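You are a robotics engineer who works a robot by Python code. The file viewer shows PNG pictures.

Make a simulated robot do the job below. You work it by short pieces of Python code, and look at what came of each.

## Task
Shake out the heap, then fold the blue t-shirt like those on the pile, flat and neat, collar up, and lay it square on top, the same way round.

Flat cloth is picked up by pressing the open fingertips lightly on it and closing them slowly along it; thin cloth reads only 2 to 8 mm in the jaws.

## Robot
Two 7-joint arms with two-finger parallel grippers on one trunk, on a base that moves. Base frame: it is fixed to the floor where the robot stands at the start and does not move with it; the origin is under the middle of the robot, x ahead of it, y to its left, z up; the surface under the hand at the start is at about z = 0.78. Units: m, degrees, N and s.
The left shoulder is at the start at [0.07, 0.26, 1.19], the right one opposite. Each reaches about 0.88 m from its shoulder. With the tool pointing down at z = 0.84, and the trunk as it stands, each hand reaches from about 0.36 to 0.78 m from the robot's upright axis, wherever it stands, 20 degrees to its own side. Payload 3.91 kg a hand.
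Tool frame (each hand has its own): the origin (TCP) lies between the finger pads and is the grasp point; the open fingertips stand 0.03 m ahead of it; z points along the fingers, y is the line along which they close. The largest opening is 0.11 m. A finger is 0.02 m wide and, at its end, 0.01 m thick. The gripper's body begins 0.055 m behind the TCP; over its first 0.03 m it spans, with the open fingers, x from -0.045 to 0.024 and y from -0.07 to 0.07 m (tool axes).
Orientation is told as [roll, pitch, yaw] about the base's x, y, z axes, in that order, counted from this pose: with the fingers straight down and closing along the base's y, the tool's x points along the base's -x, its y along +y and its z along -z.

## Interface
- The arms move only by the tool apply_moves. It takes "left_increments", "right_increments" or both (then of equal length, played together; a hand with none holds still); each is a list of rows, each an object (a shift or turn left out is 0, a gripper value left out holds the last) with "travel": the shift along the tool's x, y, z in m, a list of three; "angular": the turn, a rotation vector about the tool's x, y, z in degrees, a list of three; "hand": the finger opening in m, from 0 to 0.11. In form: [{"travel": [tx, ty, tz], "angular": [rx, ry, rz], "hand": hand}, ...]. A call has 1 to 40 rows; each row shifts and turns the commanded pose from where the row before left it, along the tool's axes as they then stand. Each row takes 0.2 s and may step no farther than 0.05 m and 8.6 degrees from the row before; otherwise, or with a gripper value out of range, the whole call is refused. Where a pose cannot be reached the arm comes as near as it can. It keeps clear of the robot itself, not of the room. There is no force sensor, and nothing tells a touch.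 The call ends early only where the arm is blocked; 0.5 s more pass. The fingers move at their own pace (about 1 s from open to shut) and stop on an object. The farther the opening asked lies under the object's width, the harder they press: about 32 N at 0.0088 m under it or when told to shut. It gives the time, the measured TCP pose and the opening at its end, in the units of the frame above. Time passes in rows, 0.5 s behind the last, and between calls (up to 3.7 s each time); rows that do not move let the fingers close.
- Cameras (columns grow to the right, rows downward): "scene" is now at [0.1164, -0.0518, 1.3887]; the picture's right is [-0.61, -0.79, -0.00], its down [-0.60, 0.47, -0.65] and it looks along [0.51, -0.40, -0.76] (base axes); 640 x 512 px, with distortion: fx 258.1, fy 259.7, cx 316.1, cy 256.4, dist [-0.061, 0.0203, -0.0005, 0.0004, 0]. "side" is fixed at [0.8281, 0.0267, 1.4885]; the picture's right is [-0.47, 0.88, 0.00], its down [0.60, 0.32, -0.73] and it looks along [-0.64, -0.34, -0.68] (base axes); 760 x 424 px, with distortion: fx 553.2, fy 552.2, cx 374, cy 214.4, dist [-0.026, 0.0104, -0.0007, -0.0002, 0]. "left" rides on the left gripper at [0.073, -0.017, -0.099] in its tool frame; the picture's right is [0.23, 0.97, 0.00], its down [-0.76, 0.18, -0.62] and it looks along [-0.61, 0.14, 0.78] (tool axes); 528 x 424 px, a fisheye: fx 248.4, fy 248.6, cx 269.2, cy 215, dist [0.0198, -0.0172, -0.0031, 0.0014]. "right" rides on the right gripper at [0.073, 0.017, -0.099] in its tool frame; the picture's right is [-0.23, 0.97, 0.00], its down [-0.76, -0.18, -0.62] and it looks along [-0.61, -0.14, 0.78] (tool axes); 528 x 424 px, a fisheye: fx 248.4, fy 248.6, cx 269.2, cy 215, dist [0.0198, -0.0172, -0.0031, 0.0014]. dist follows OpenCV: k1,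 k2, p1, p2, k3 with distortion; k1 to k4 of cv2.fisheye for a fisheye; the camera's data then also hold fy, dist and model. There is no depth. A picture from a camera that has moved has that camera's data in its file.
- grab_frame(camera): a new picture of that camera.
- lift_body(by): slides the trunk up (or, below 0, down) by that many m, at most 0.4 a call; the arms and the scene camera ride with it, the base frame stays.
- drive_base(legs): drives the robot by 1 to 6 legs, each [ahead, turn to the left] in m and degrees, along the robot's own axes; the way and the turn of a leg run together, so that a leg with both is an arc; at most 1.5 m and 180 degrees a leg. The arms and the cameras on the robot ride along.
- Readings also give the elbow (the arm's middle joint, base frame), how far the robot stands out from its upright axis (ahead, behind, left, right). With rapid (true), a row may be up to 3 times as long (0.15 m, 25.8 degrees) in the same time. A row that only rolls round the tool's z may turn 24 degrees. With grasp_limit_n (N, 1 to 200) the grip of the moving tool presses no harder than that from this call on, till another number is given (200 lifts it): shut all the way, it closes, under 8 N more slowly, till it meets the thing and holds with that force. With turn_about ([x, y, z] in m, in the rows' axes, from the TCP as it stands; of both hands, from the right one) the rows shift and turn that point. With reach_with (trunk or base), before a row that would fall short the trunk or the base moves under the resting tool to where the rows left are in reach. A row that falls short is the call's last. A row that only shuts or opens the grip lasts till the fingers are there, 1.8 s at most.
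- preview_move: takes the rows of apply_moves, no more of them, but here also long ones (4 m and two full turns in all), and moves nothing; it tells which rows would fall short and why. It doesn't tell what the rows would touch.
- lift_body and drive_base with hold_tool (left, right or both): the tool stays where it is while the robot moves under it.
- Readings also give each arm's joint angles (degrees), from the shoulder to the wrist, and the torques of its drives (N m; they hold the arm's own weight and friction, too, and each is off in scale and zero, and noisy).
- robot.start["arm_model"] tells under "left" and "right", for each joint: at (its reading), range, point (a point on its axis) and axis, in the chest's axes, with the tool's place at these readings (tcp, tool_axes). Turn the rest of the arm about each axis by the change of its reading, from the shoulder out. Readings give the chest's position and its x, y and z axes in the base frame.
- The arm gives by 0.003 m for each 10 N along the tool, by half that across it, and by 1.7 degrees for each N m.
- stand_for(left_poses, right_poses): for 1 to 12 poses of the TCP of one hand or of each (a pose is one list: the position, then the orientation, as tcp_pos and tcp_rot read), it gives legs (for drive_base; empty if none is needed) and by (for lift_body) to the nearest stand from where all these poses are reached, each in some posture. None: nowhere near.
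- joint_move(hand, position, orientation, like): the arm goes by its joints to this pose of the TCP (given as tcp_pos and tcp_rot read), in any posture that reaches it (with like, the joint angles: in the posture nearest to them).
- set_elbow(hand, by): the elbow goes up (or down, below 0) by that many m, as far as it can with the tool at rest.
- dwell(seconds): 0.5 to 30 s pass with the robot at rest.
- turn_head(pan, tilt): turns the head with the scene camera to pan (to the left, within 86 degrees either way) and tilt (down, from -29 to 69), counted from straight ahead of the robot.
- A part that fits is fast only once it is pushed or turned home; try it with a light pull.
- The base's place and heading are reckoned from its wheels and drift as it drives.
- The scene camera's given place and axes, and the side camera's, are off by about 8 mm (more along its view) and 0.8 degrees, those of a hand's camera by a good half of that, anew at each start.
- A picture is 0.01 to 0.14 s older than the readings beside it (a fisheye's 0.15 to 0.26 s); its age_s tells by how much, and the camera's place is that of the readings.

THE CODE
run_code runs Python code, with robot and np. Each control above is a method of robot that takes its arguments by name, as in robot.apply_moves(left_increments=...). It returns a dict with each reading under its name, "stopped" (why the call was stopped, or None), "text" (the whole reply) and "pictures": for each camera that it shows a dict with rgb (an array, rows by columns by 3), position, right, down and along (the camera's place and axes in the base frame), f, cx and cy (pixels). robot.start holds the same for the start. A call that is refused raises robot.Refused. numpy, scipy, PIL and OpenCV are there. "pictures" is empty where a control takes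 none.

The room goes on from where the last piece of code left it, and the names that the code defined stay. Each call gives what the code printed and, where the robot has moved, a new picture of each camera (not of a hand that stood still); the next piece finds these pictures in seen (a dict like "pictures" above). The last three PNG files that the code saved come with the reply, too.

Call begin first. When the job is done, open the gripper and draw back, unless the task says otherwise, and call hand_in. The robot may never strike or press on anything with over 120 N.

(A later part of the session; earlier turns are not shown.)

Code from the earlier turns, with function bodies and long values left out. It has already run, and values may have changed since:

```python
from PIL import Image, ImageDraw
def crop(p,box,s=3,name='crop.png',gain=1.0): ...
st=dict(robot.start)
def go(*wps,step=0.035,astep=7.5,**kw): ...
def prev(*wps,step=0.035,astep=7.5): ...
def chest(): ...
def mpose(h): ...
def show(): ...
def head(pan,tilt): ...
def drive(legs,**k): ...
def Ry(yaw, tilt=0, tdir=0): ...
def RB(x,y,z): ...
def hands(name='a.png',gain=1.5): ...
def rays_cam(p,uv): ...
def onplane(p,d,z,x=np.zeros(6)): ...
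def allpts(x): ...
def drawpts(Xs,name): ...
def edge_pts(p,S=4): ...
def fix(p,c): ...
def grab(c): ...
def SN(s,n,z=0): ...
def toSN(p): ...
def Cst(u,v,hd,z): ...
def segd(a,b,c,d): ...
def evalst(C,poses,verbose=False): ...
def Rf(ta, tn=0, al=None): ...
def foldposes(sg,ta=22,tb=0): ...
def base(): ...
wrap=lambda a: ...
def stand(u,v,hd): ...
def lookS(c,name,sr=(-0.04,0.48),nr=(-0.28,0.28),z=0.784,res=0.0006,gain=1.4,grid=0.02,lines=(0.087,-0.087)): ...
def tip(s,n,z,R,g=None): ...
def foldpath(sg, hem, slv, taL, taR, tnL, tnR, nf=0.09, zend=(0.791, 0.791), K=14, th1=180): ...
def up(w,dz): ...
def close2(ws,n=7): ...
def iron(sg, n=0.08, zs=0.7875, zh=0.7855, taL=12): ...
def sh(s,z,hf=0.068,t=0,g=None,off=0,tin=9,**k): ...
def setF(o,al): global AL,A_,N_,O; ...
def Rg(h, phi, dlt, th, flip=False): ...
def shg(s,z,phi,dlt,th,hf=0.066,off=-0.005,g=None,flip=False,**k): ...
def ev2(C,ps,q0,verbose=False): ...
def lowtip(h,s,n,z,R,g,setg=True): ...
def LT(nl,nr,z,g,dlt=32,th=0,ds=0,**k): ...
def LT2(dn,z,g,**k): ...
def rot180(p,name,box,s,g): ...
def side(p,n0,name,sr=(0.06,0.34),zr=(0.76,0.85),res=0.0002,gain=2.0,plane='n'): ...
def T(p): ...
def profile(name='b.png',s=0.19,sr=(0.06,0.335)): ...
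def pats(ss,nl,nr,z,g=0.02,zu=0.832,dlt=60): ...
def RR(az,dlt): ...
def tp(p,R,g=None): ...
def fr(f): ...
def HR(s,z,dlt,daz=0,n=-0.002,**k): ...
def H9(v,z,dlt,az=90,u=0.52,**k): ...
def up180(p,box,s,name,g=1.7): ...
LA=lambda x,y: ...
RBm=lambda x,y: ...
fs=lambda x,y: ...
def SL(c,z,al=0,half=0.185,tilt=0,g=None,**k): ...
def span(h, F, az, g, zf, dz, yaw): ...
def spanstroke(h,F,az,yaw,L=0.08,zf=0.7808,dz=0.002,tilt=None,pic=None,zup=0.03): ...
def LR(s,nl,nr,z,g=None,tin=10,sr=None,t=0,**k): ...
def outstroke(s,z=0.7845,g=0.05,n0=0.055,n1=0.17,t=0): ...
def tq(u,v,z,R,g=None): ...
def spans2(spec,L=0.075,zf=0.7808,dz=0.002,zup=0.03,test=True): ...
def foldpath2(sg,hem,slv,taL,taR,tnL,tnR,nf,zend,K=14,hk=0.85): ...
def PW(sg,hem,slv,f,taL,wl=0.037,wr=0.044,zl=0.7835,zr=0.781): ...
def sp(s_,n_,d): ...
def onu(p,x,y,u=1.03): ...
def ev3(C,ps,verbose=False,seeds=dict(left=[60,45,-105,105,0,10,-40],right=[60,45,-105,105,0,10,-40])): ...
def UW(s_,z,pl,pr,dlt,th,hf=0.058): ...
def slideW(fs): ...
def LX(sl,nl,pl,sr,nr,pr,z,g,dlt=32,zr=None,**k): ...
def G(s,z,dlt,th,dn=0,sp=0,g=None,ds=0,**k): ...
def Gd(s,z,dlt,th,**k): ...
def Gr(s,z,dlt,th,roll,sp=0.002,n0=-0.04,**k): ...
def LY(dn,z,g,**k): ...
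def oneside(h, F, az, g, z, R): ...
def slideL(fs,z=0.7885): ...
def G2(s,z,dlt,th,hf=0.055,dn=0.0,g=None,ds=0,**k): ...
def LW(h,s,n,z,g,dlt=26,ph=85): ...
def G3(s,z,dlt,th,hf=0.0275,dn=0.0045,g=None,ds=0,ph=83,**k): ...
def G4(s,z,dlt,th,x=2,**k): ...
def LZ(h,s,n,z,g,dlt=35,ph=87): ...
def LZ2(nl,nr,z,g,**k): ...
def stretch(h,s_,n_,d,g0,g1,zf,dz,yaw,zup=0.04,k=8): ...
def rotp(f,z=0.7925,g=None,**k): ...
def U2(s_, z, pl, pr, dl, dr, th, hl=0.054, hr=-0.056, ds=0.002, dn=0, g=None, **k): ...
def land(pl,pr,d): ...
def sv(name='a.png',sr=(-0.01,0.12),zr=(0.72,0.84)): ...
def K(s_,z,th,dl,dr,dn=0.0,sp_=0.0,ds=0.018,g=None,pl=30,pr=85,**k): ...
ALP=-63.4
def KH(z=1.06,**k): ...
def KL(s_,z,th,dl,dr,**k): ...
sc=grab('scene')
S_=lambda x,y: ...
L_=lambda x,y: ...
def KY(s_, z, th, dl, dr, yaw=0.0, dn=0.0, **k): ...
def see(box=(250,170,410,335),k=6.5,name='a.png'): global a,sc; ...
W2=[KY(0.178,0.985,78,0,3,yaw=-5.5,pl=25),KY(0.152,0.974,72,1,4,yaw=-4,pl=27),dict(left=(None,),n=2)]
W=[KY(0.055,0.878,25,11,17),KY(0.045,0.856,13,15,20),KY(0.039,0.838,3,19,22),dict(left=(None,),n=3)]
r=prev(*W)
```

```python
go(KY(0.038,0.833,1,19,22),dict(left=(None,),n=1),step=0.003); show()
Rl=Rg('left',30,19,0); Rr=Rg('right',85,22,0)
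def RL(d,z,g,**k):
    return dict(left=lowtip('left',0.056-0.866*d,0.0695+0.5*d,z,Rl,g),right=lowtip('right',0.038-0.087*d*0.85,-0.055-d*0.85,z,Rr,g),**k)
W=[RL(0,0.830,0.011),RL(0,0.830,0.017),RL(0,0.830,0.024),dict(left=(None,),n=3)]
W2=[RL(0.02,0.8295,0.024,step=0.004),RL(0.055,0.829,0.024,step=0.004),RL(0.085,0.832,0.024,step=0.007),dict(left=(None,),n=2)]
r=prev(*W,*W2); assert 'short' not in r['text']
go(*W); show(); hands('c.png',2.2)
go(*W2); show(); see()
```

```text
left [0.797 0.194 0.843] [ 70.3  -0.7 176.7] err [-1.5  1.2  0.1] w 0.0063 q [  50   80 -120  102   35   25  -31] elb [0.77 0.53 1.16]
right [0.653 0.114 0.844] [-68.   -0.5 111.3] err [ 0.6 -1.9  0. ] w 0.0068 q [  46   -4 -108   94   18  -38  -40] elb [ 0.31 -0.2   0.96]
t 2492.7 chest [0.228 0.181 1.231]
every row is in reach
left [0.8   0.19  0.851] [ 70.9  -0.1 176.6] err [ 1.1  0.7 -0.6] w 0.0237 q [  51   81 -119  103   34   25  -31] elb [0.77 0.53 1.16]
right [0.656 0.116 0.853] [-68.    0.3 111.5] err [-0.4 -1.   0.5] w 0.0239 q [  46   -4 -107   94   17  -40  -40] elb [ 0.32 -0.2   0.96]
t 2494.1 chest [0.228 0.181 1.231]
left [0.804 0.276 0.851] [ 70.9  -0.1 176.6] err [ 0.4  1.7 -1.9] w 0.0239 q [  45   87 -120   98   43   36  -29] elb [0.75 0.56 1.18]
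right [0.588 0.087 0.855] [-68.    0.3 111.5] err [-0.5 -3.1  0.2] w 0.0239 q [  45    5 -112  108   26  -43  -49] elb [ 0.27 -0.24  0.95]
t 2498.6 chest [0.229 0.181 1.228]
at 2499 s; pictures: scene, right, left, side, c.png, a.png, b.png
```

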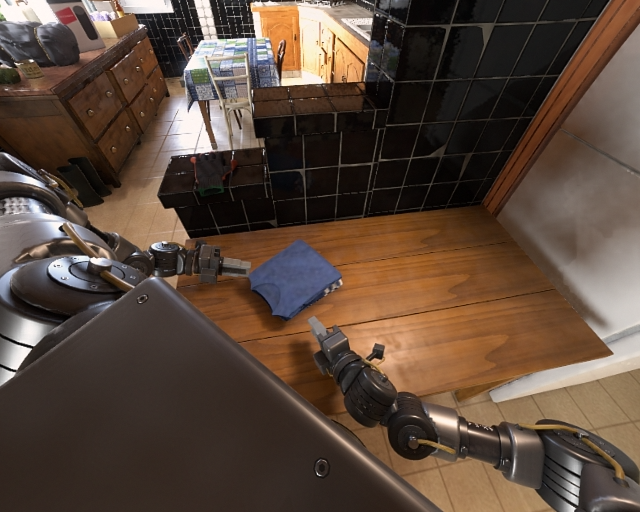

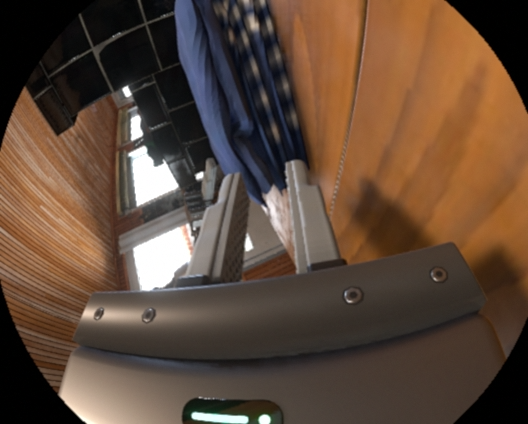

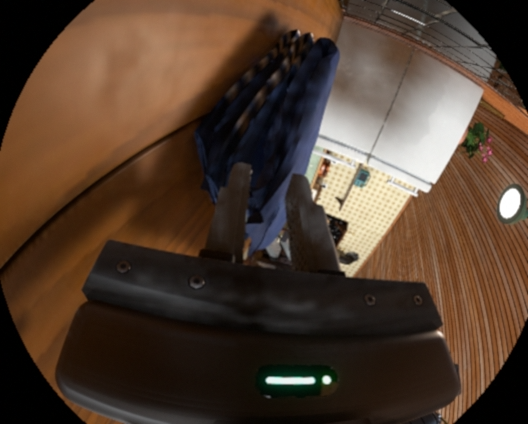

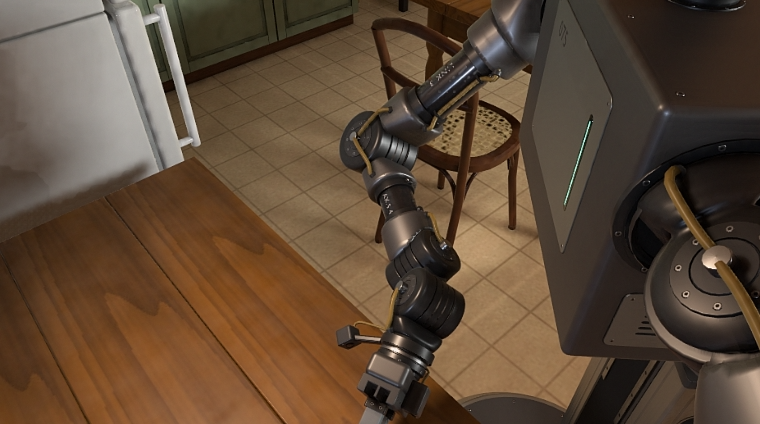

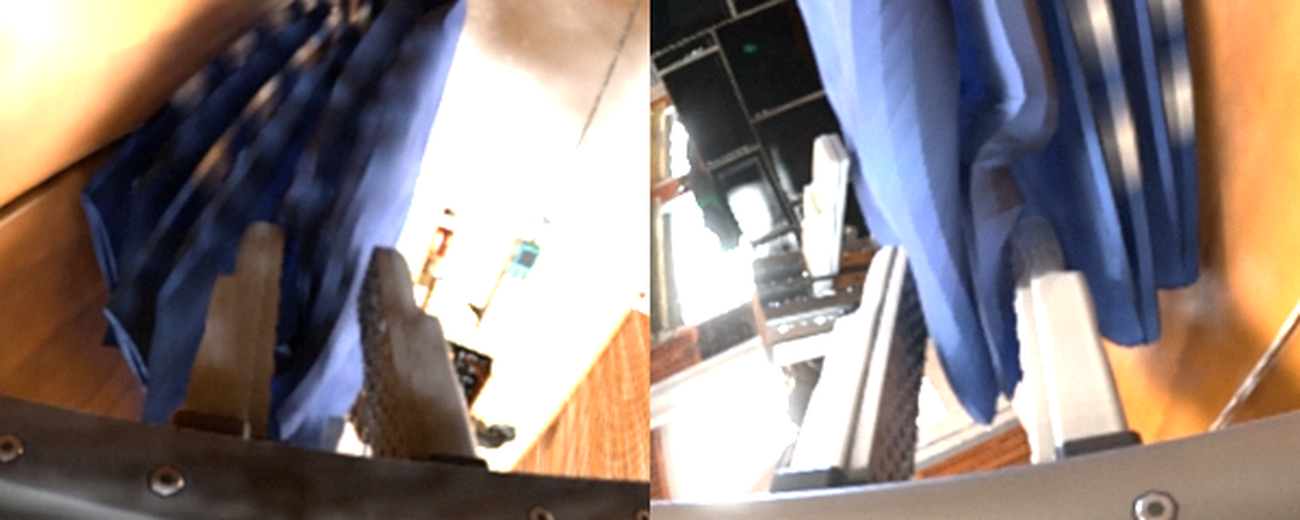

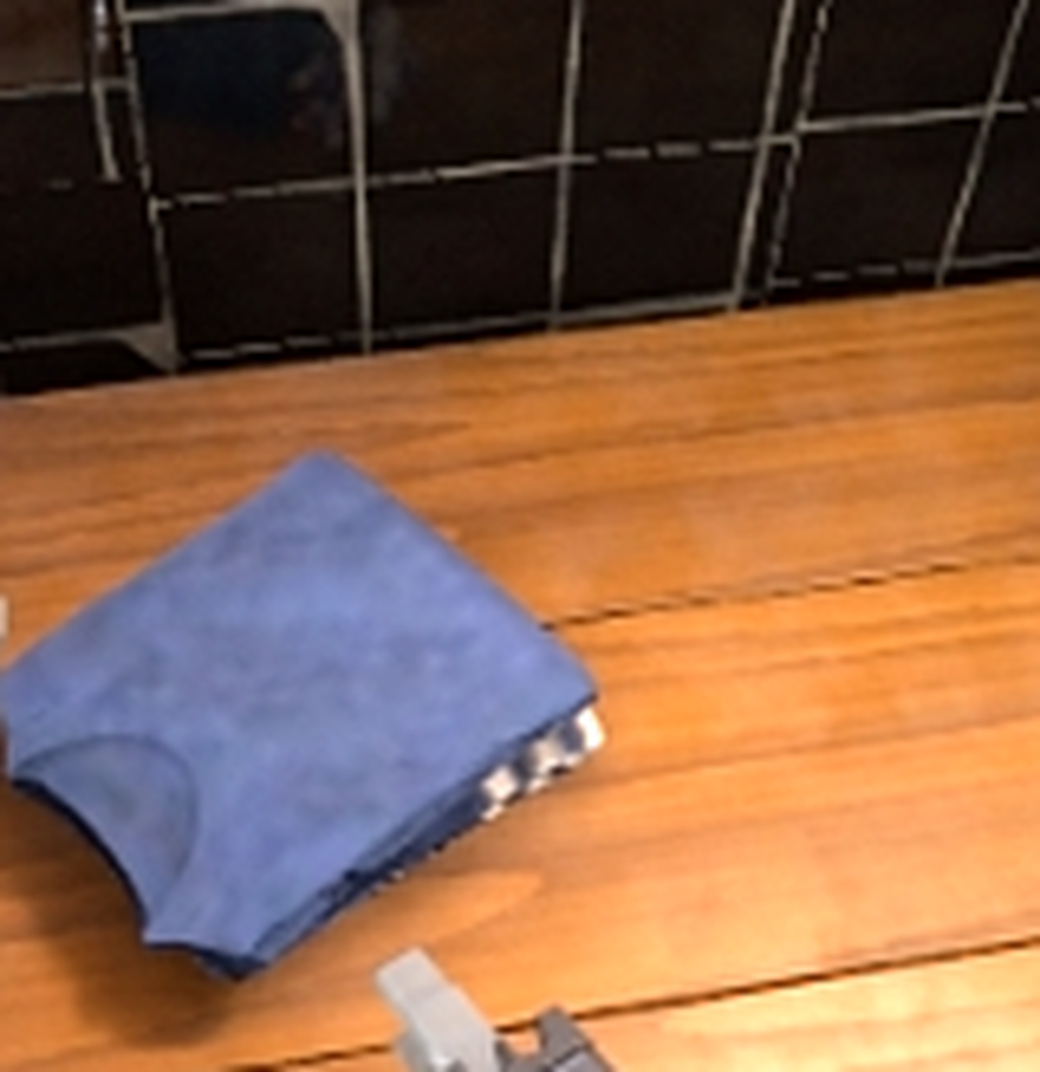

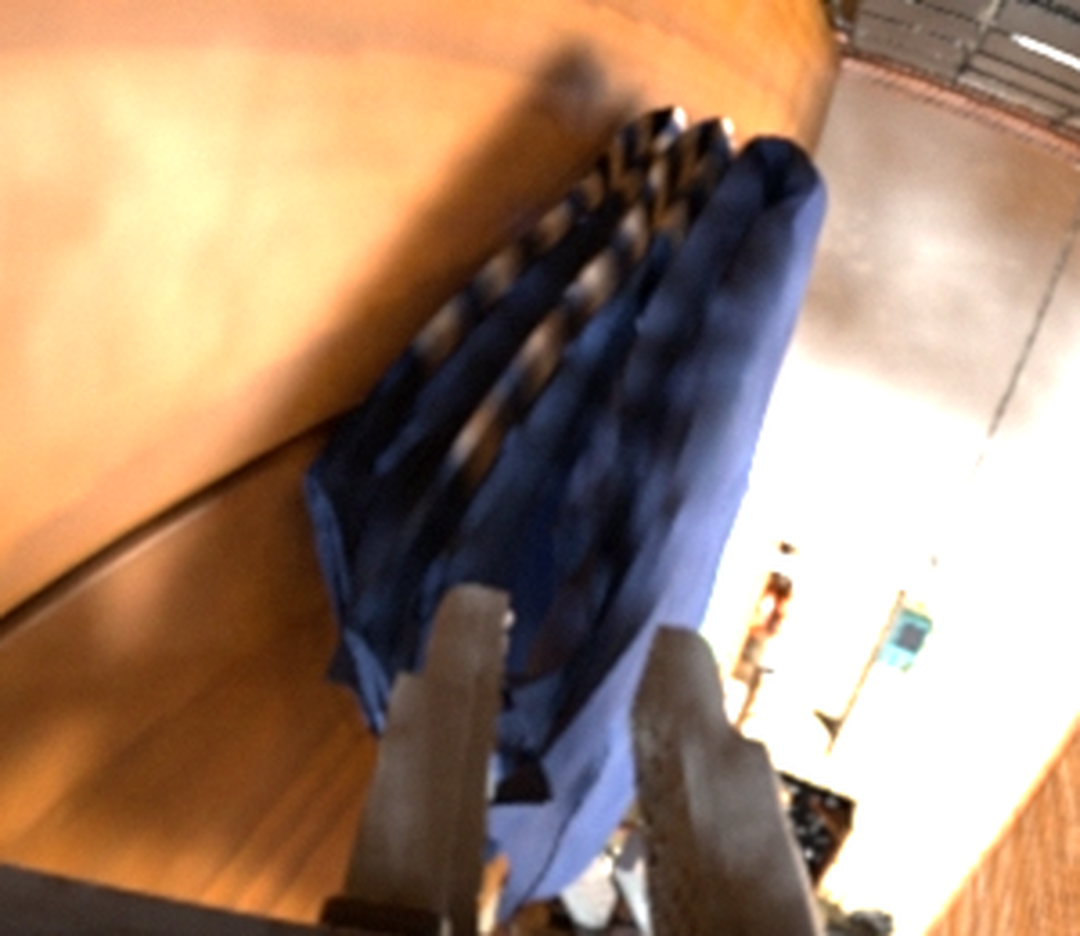

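```python
sc=grab('scene'); a=grab('left'); b=grab('right')
lookS(sc,'c.png',sr=(-0.09,0.25),nr=(-0.14,0.17),res=0.0004,z=0.816)
crop(sc,(215,235,305,315),12,'a.png',1.6)
crop(a,(190,130,340,280),7,'b.png',2.6)
for h in ('left','right'):
    p,R=mpose(h); print(h,toSN(p+R[:,2]*0.03),(p+R[:,2]*0.03)[2])
```

```text
left [-0.016  0.111] 0.8413834779820638
right [ 0.035 -0.125] 0.8433619562479575
at 2499 s; pictures: c.png, a.png, b.png
```

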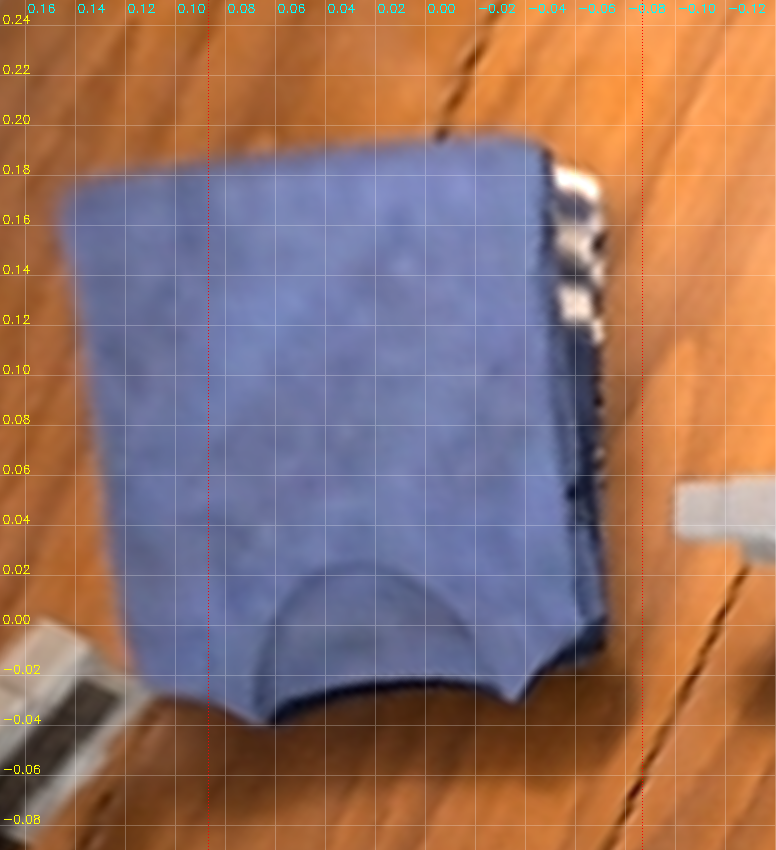

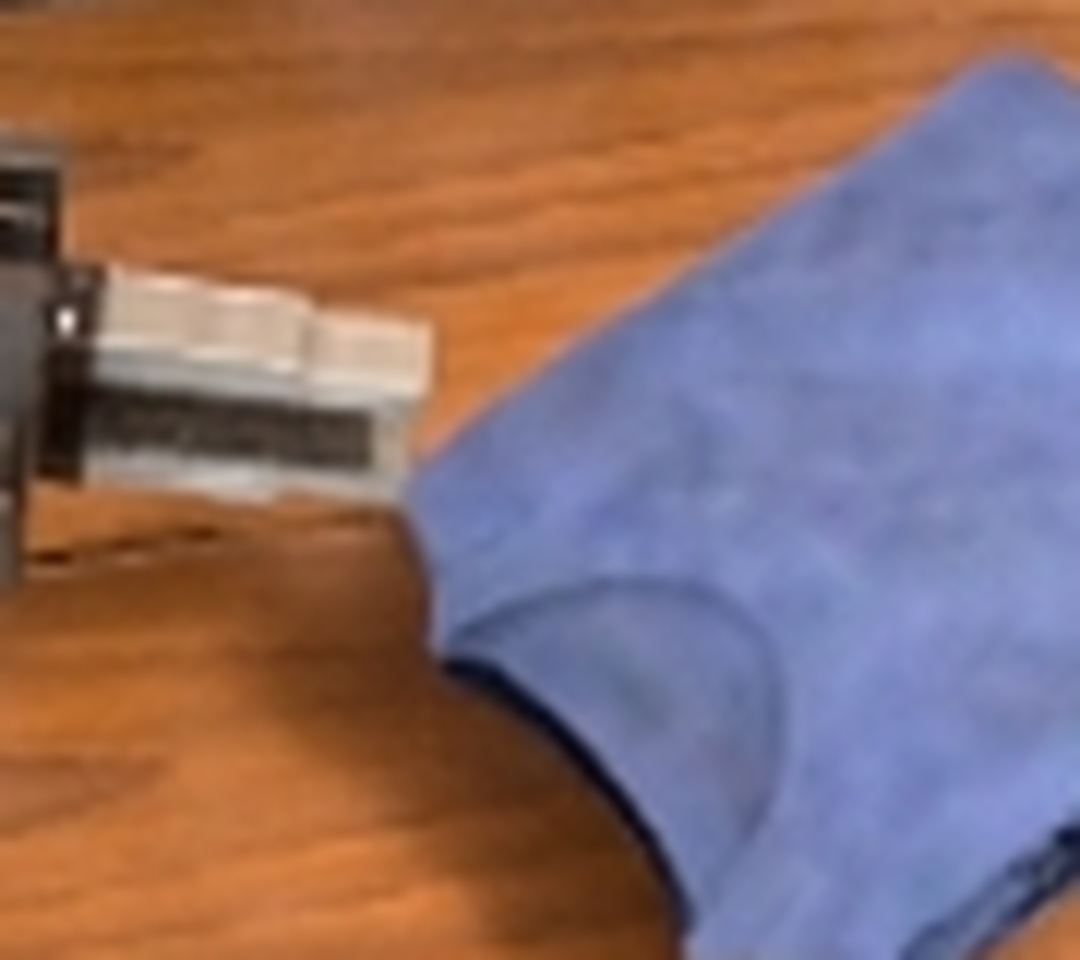

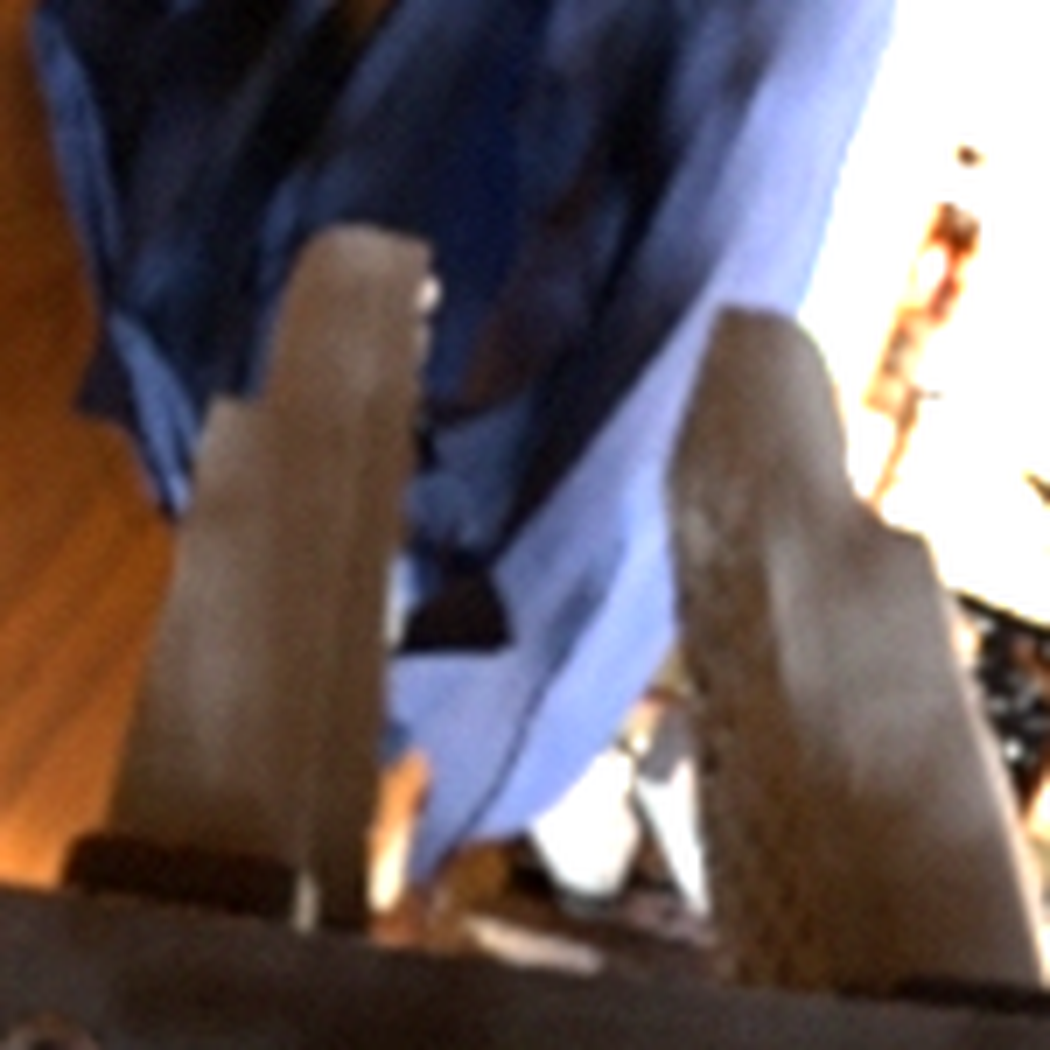

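```python
sc0=sc
W=[dict(left=lowtip('left',-0.026,0.117,0.829,Rl,0.024),step=0.003),dict(left=lowtip('left',-0.04,0.125,0.829,Rl,0.024),step=0.004),dict(left=(None,),n=2)]
r=prev(*W); assert 'short' not in r['text']
go(*W)
sc=grab('scene'); lookS(sc,'c.png',sr=(-0.09,0.25),nr=(-0.14,0.17),res=0.0004,z=0.816)
W=[dict(left=lowtip('left',-0.05,0.125,0.90,Rg('left',30,35,0),0.024),right=lowtip('right',0.06,-0.17,0.91,Rg('right',85,35,0),0.024)),dict(left=(None,),n=2)]
r=prev(*W); assert 'short' not in r['text']
go(*W,step=0.015); show()
a=grab('left'); b=grab('right')
crop(a,(110,0,410,260),3.6,'a.png',2.2); crop(b,(110,0,410,260),3.6,'b.png',2.0)
```

```text
every row is in reach
every row is in reach
left [0.798 0.302 0.926] [ 55.    0.1 176.5] err [-1.9 -0.3 -0.5] w 0.0239 q [  50  106 -101  116    2   27  -37] elb [0.68 0.62 1.27]
right [0.57  0.048 0.935] [-55.    0.2 111.3] err [ 1.8 -0.1 -1.7] w 0.0239 q [ 66   4 -98 124 -32 -60   8] elb [ 0.33 -0.3   1.07]
t 2502.8 chest [0.229 0.181 1.228]
at 2503 s; pictures: scene, right, left, side, c.png, a.png, b.png
```

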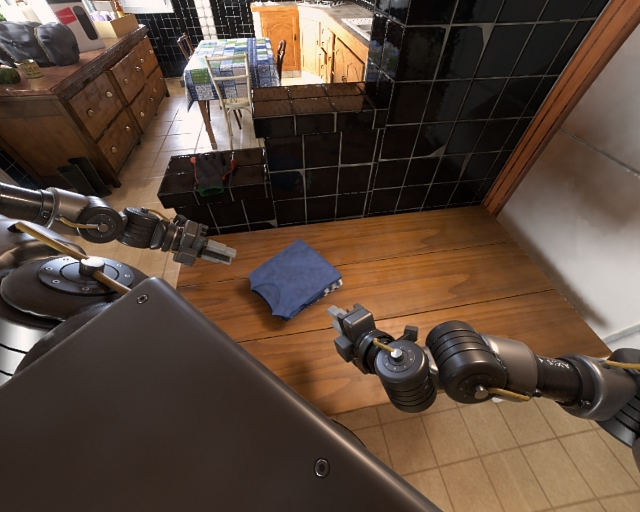

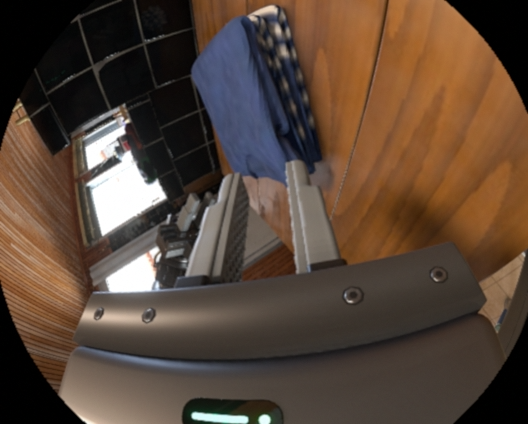

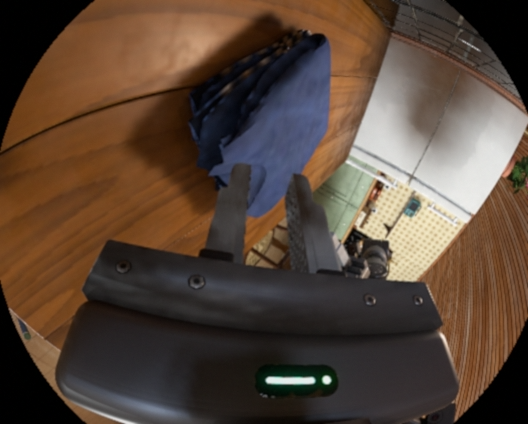

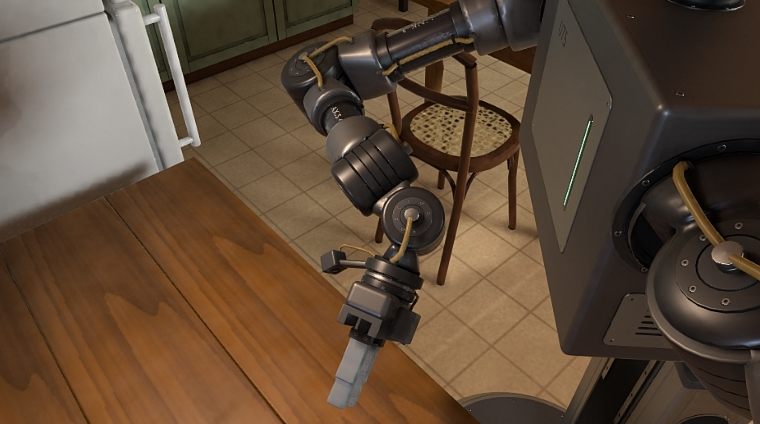

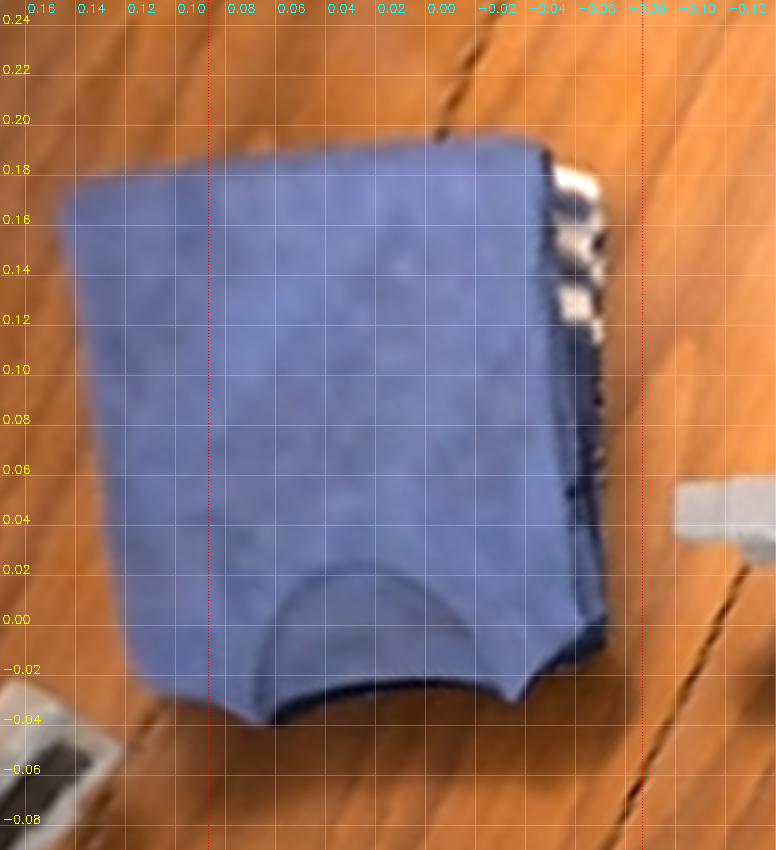

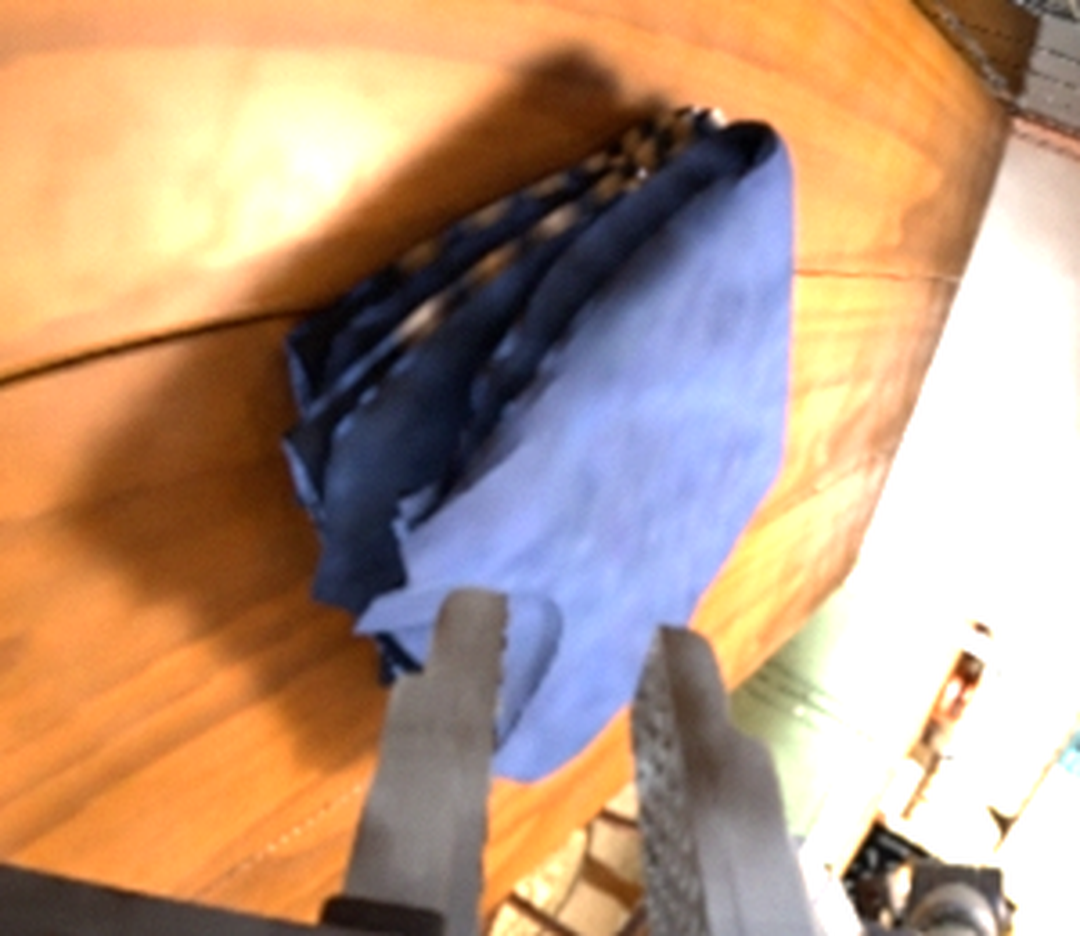

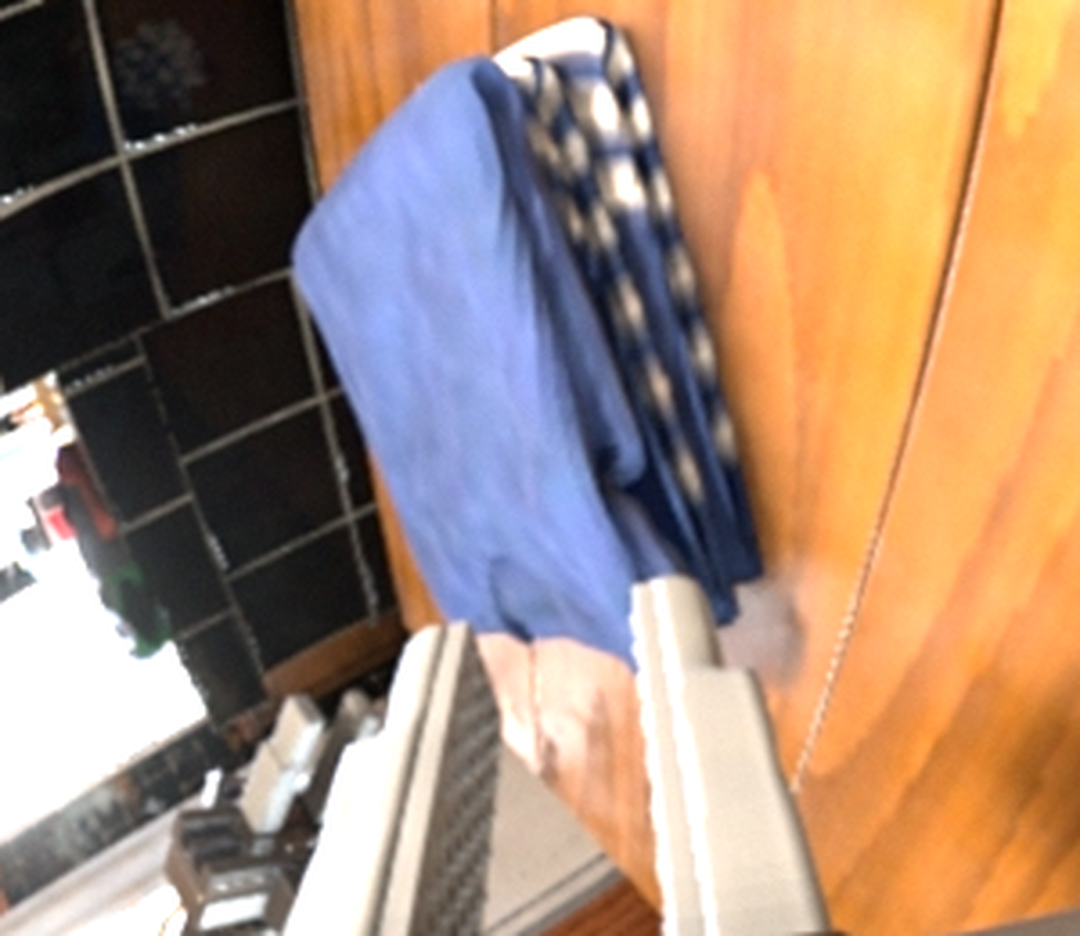

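```python
W=[dict(left=tip(0.02,0.08,0.93,Ry(-215,30,-90),0.11),right=lowtip('right',0.12,-0.22,0.93,Rg('right',85,40,0),0.024)),dict(left=tip(0.078,0.029,0.90,Ry(ALP+5-180),0.11)),dict(left=(None,),n=2)]
W2=[dict(left=tip(0.078,0.029,0.827,Ry(ALP+5-180))),dict(left=tip(0.104,0.001,0.827,Ry(ALP-180)))]
r=prev(*W,*W2)
print(ev3(chest(),[dict(left=w['left'],right=W[0]['right']) for w in W[:2]+W2],verbose=True,seeds={h:st[h+'_joint angles'] for h in('left','right')}))
```

```text
every row is in reach
left [0.79  0.217 0.956] [  7.  99. -28. 132. -39.  -2. -44.] 0.83 0.0 elb [0.75 0.56 1.28] wr [0.79 0.31 1.12]
right [ 0.553 -0.027  0.958] [ 73.  13. -92. 129. -48. -48.  22.] 0.79 0.0 elb [ 0.3  -0.35  1.12] wr [ 0.42 -0.08  1.08]
left [0.771 0.127 0.93 ] [-60. 138.  32. 125. -48.  -0. -32.] 0.95 0.0 elb [0.82 0.3  1.35] wr [0.77 0.13 1.12]
right [ 0.553 -0.027  0.958] [ 73.  13. -92. 129. -48. -48.  22.] 0.79 0.0 elb [ 0.3  -0.35  1.12] wr [ 0.42 -0.08  1.08]
left [0.771 0.127 0.857] [-66. 147.  18. 120. -29.  -6. -33.] 1.0 0.003 elb [0.82 0.24 1.33] wr [0.77 0.13 1.05]
right [ 0.553 -0.027  0.958] [ 73.  13. -92. 129. -48. -48.  22.] 0.79 0.0 elb [ 0.3  -0.35  1.12] wr [ 0.42 -0.08  1.08]
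left [0.757 0.092 0.857] [-66. 147.  23. 120. -30.  -5. -37.] 1.0 0.017 elb [0.82 0.23 1.33] wr [0.77 0.11 1.06]
right [ 0.553 -0.027  0.958] [ 73.  13. -92. 129. -48. -48.  22.] 0.79 0.0 elb [ 0.3  -0.35  1.12] wr [ 0.42 -0.08  1.08]
[1.51, 0.79, 0.82, 0.4]
at 2503 s; pictures: scene, side
```

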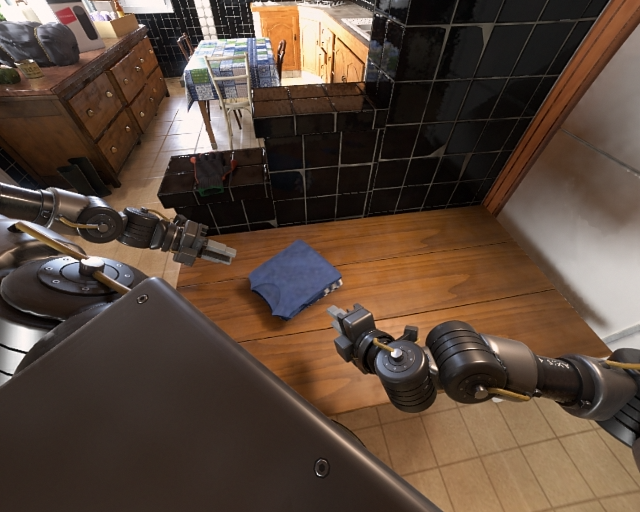

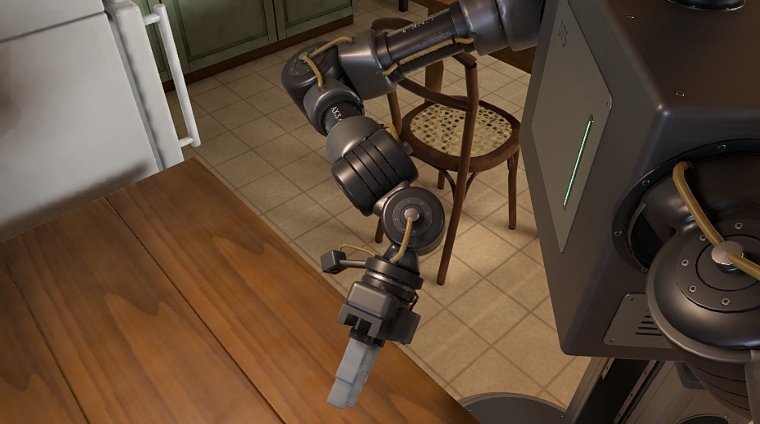

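```python
W=[dict(left=lowtip('left',-0.02,0.125,0.95,Rg('left',35,38,0),0.024),right=lowtip('right',0.12,-0.22,0.95,Rg('right',85,40,0),0.024))]
r=prev(*W); assert 'short' not in r['text']
go(*W,step=0.02); show()
r=drive([[0,36]]); print(r['stopped'],base())
head(0,50)
W=[dict(left=(RB(0.55,0.22,1.0),Ry(base()[2]-110,30,base()[2]-80),0.11),right=(RB(0.50,-0.2,1.0),Ry(base()[2]+110,30,base()[2]+80),0.11))]
r=prev(*W)
if 'short' not in r['text']: go(*W,step=0.025)
show()
sc=grab('scene'); lookS(sc,'c.png',sr=(-0.09,0.25),nr=(-0.14,0.17),res=0.0004,z=0.816)
```

```text
every row is in reach
left [0.815 0.277 0.978] [ 51.7   0.2 171.6] err [ 0.1  2.6 -0.2] w 0.0239 q [ 50 107 -84 118 -15  29 -34] elb [0.69 0.62 1.28]
right [ 0.552 -0.027  0.978] [-50.    0.2 111.2] err [-0.2  0.1 -0.2] w 0.0239 q [ 80  12 -96 131 -47 -47  29] elb [ 0.32 -0.35  1.16]
t 2504.3 chest [0.229 0.181 1.228]
None (np.float64(0.23261704279232745), np.float64(0.1770781787870897), -9.5)
every row is in reach
left [0.809 0.307 1.001] [  16.2  -25.8 -123.5] err [-0.2  0.3  0.7] w 0.1098 q [ 84  46 -78 100 -71  10  35] elb [0.66 0.63 1.2 ]
right [ 0.689 -0.101  0.997] [-16.  -25.4 104.2] err [-1.4 -2.3 -2.7] w 0.11 q [ 94  49 -96 114 -57   8  48] elb [ 0.48 -0.4   1.25]
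t 2512.8 chest [0.23 0.18 1.23]
at 2513 s; pictures: scene, right, left, side, c.png
```

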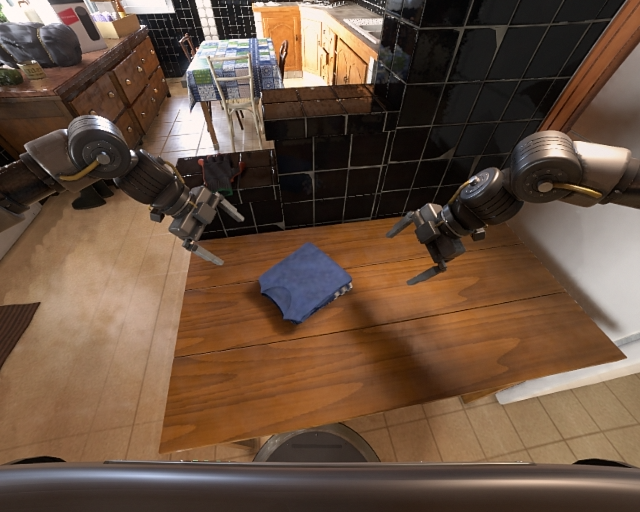

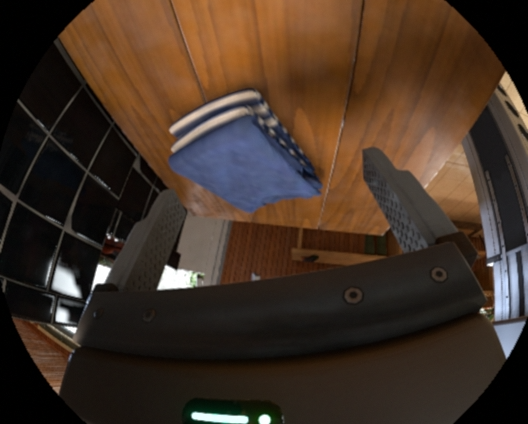

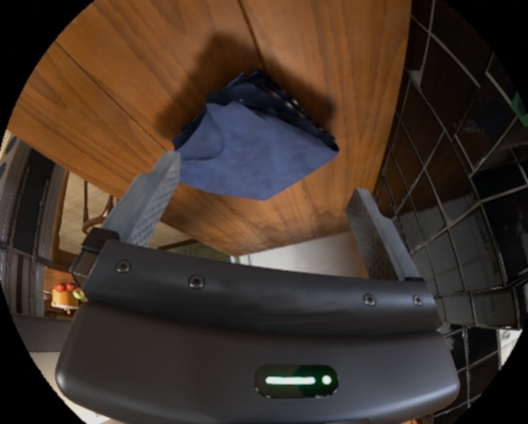

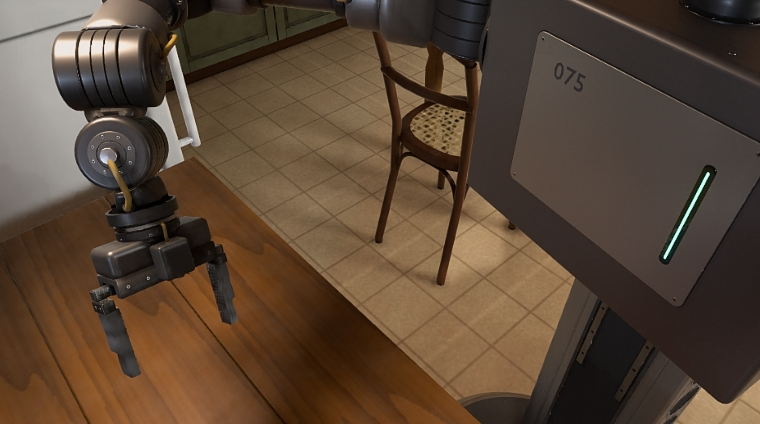

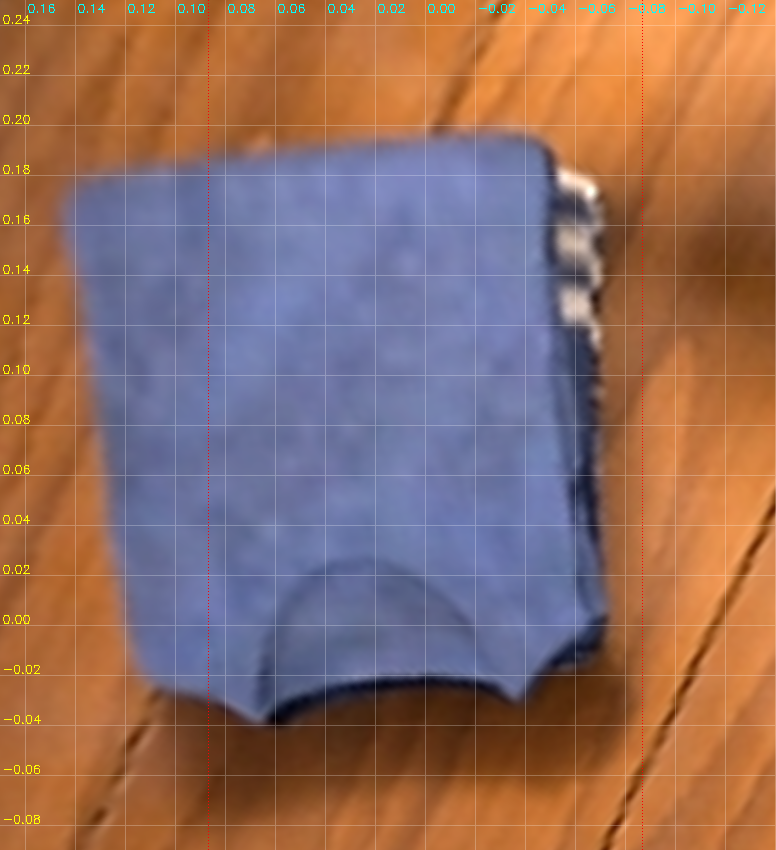

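```python
def PS(f,z,g=None,**k): return dict(left=tip(0.082+0.026*f,0.029-0.028*f,z,Ry(ALP+5-5*f),g),**k)
W=[dict(PS(0,0.92,0.11),right=(RB(0.48,-0.27,1.0),Ry(base()[2]+110,30,base()[2]+80),0.11)),dict(left=(None,),n=2)]
W2=[PS(0,0.86),PS(0,0.828,step=0.005),dict(left=(None,),n=2)]
r=prev(*W,*W2,PS(1,0.828)); assert 'short' not in r['text']
go(*W); a=lookS('left','a.png',sr=(-0.09,0.25),nr=(-0.14,0.17),res=0.0004,z=0.835,gain=1.8)
go(*W2); show(); b0=grab('right')
go(PS(0.3,0.828,step=0.003),dict(left=(None,),n=2)); show(); b1=grab('right')
Image.fromarray(np.hstack([np.clip(b0['rgb'][40:240,130:360]*1.8,0,255),np.clip(b1['rgb'][40:240,130:360]*1.8,0,255)]).astype(np.uint8)).resize((1380,600),Image.LANCZOS).save('b.png')
sc=grab('scene'); lookS(sc,'c.png',sr=(-0.09,0.25),nr=(-0.14,0.17),res=0.0004,z=0.816)
```

```text
every row is in reach
left [0.772 0.123 0.862] [ -0.1  -0.1 -58.5] err [-0.9 -0.5  3.5] w 0.1097 q [  90    0 -115   76  -66    6  118] elb [0.71 0.33 1.22]
right [ 0.658 -0.165  1.   ] [-16.  -25.5 104.2] err [-0.8 -0.1  0. ] w 0.11 q [ 95  59 -96 116 -59  13  40] elb [ 0.42 -0.43  1.24]
t 2518.6 chest [0.229 0.181 1.228]
left [0.768 0.113 0.861] [  0.1   0.1 -59.7] err [-0.   0.4  3.1] w 0.1097 q [  90   -2 -115   74  -66    7  118] elb [0.71 0.32 1.22]
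right [ 0.658 -0.167  1.   ] [-15.9 -25.5 104.2] err [-0.7 -1.2  0.5] w 0.11 q [ 95  59 -96 116 -59  12  40] elb [ 0.42 -0.43  1.24]
t 2519.9 chest [0.229 0.179 1.23 ]
at 2520 s; pictures: scene, right, left, side, a.png, b.png, c.png
```

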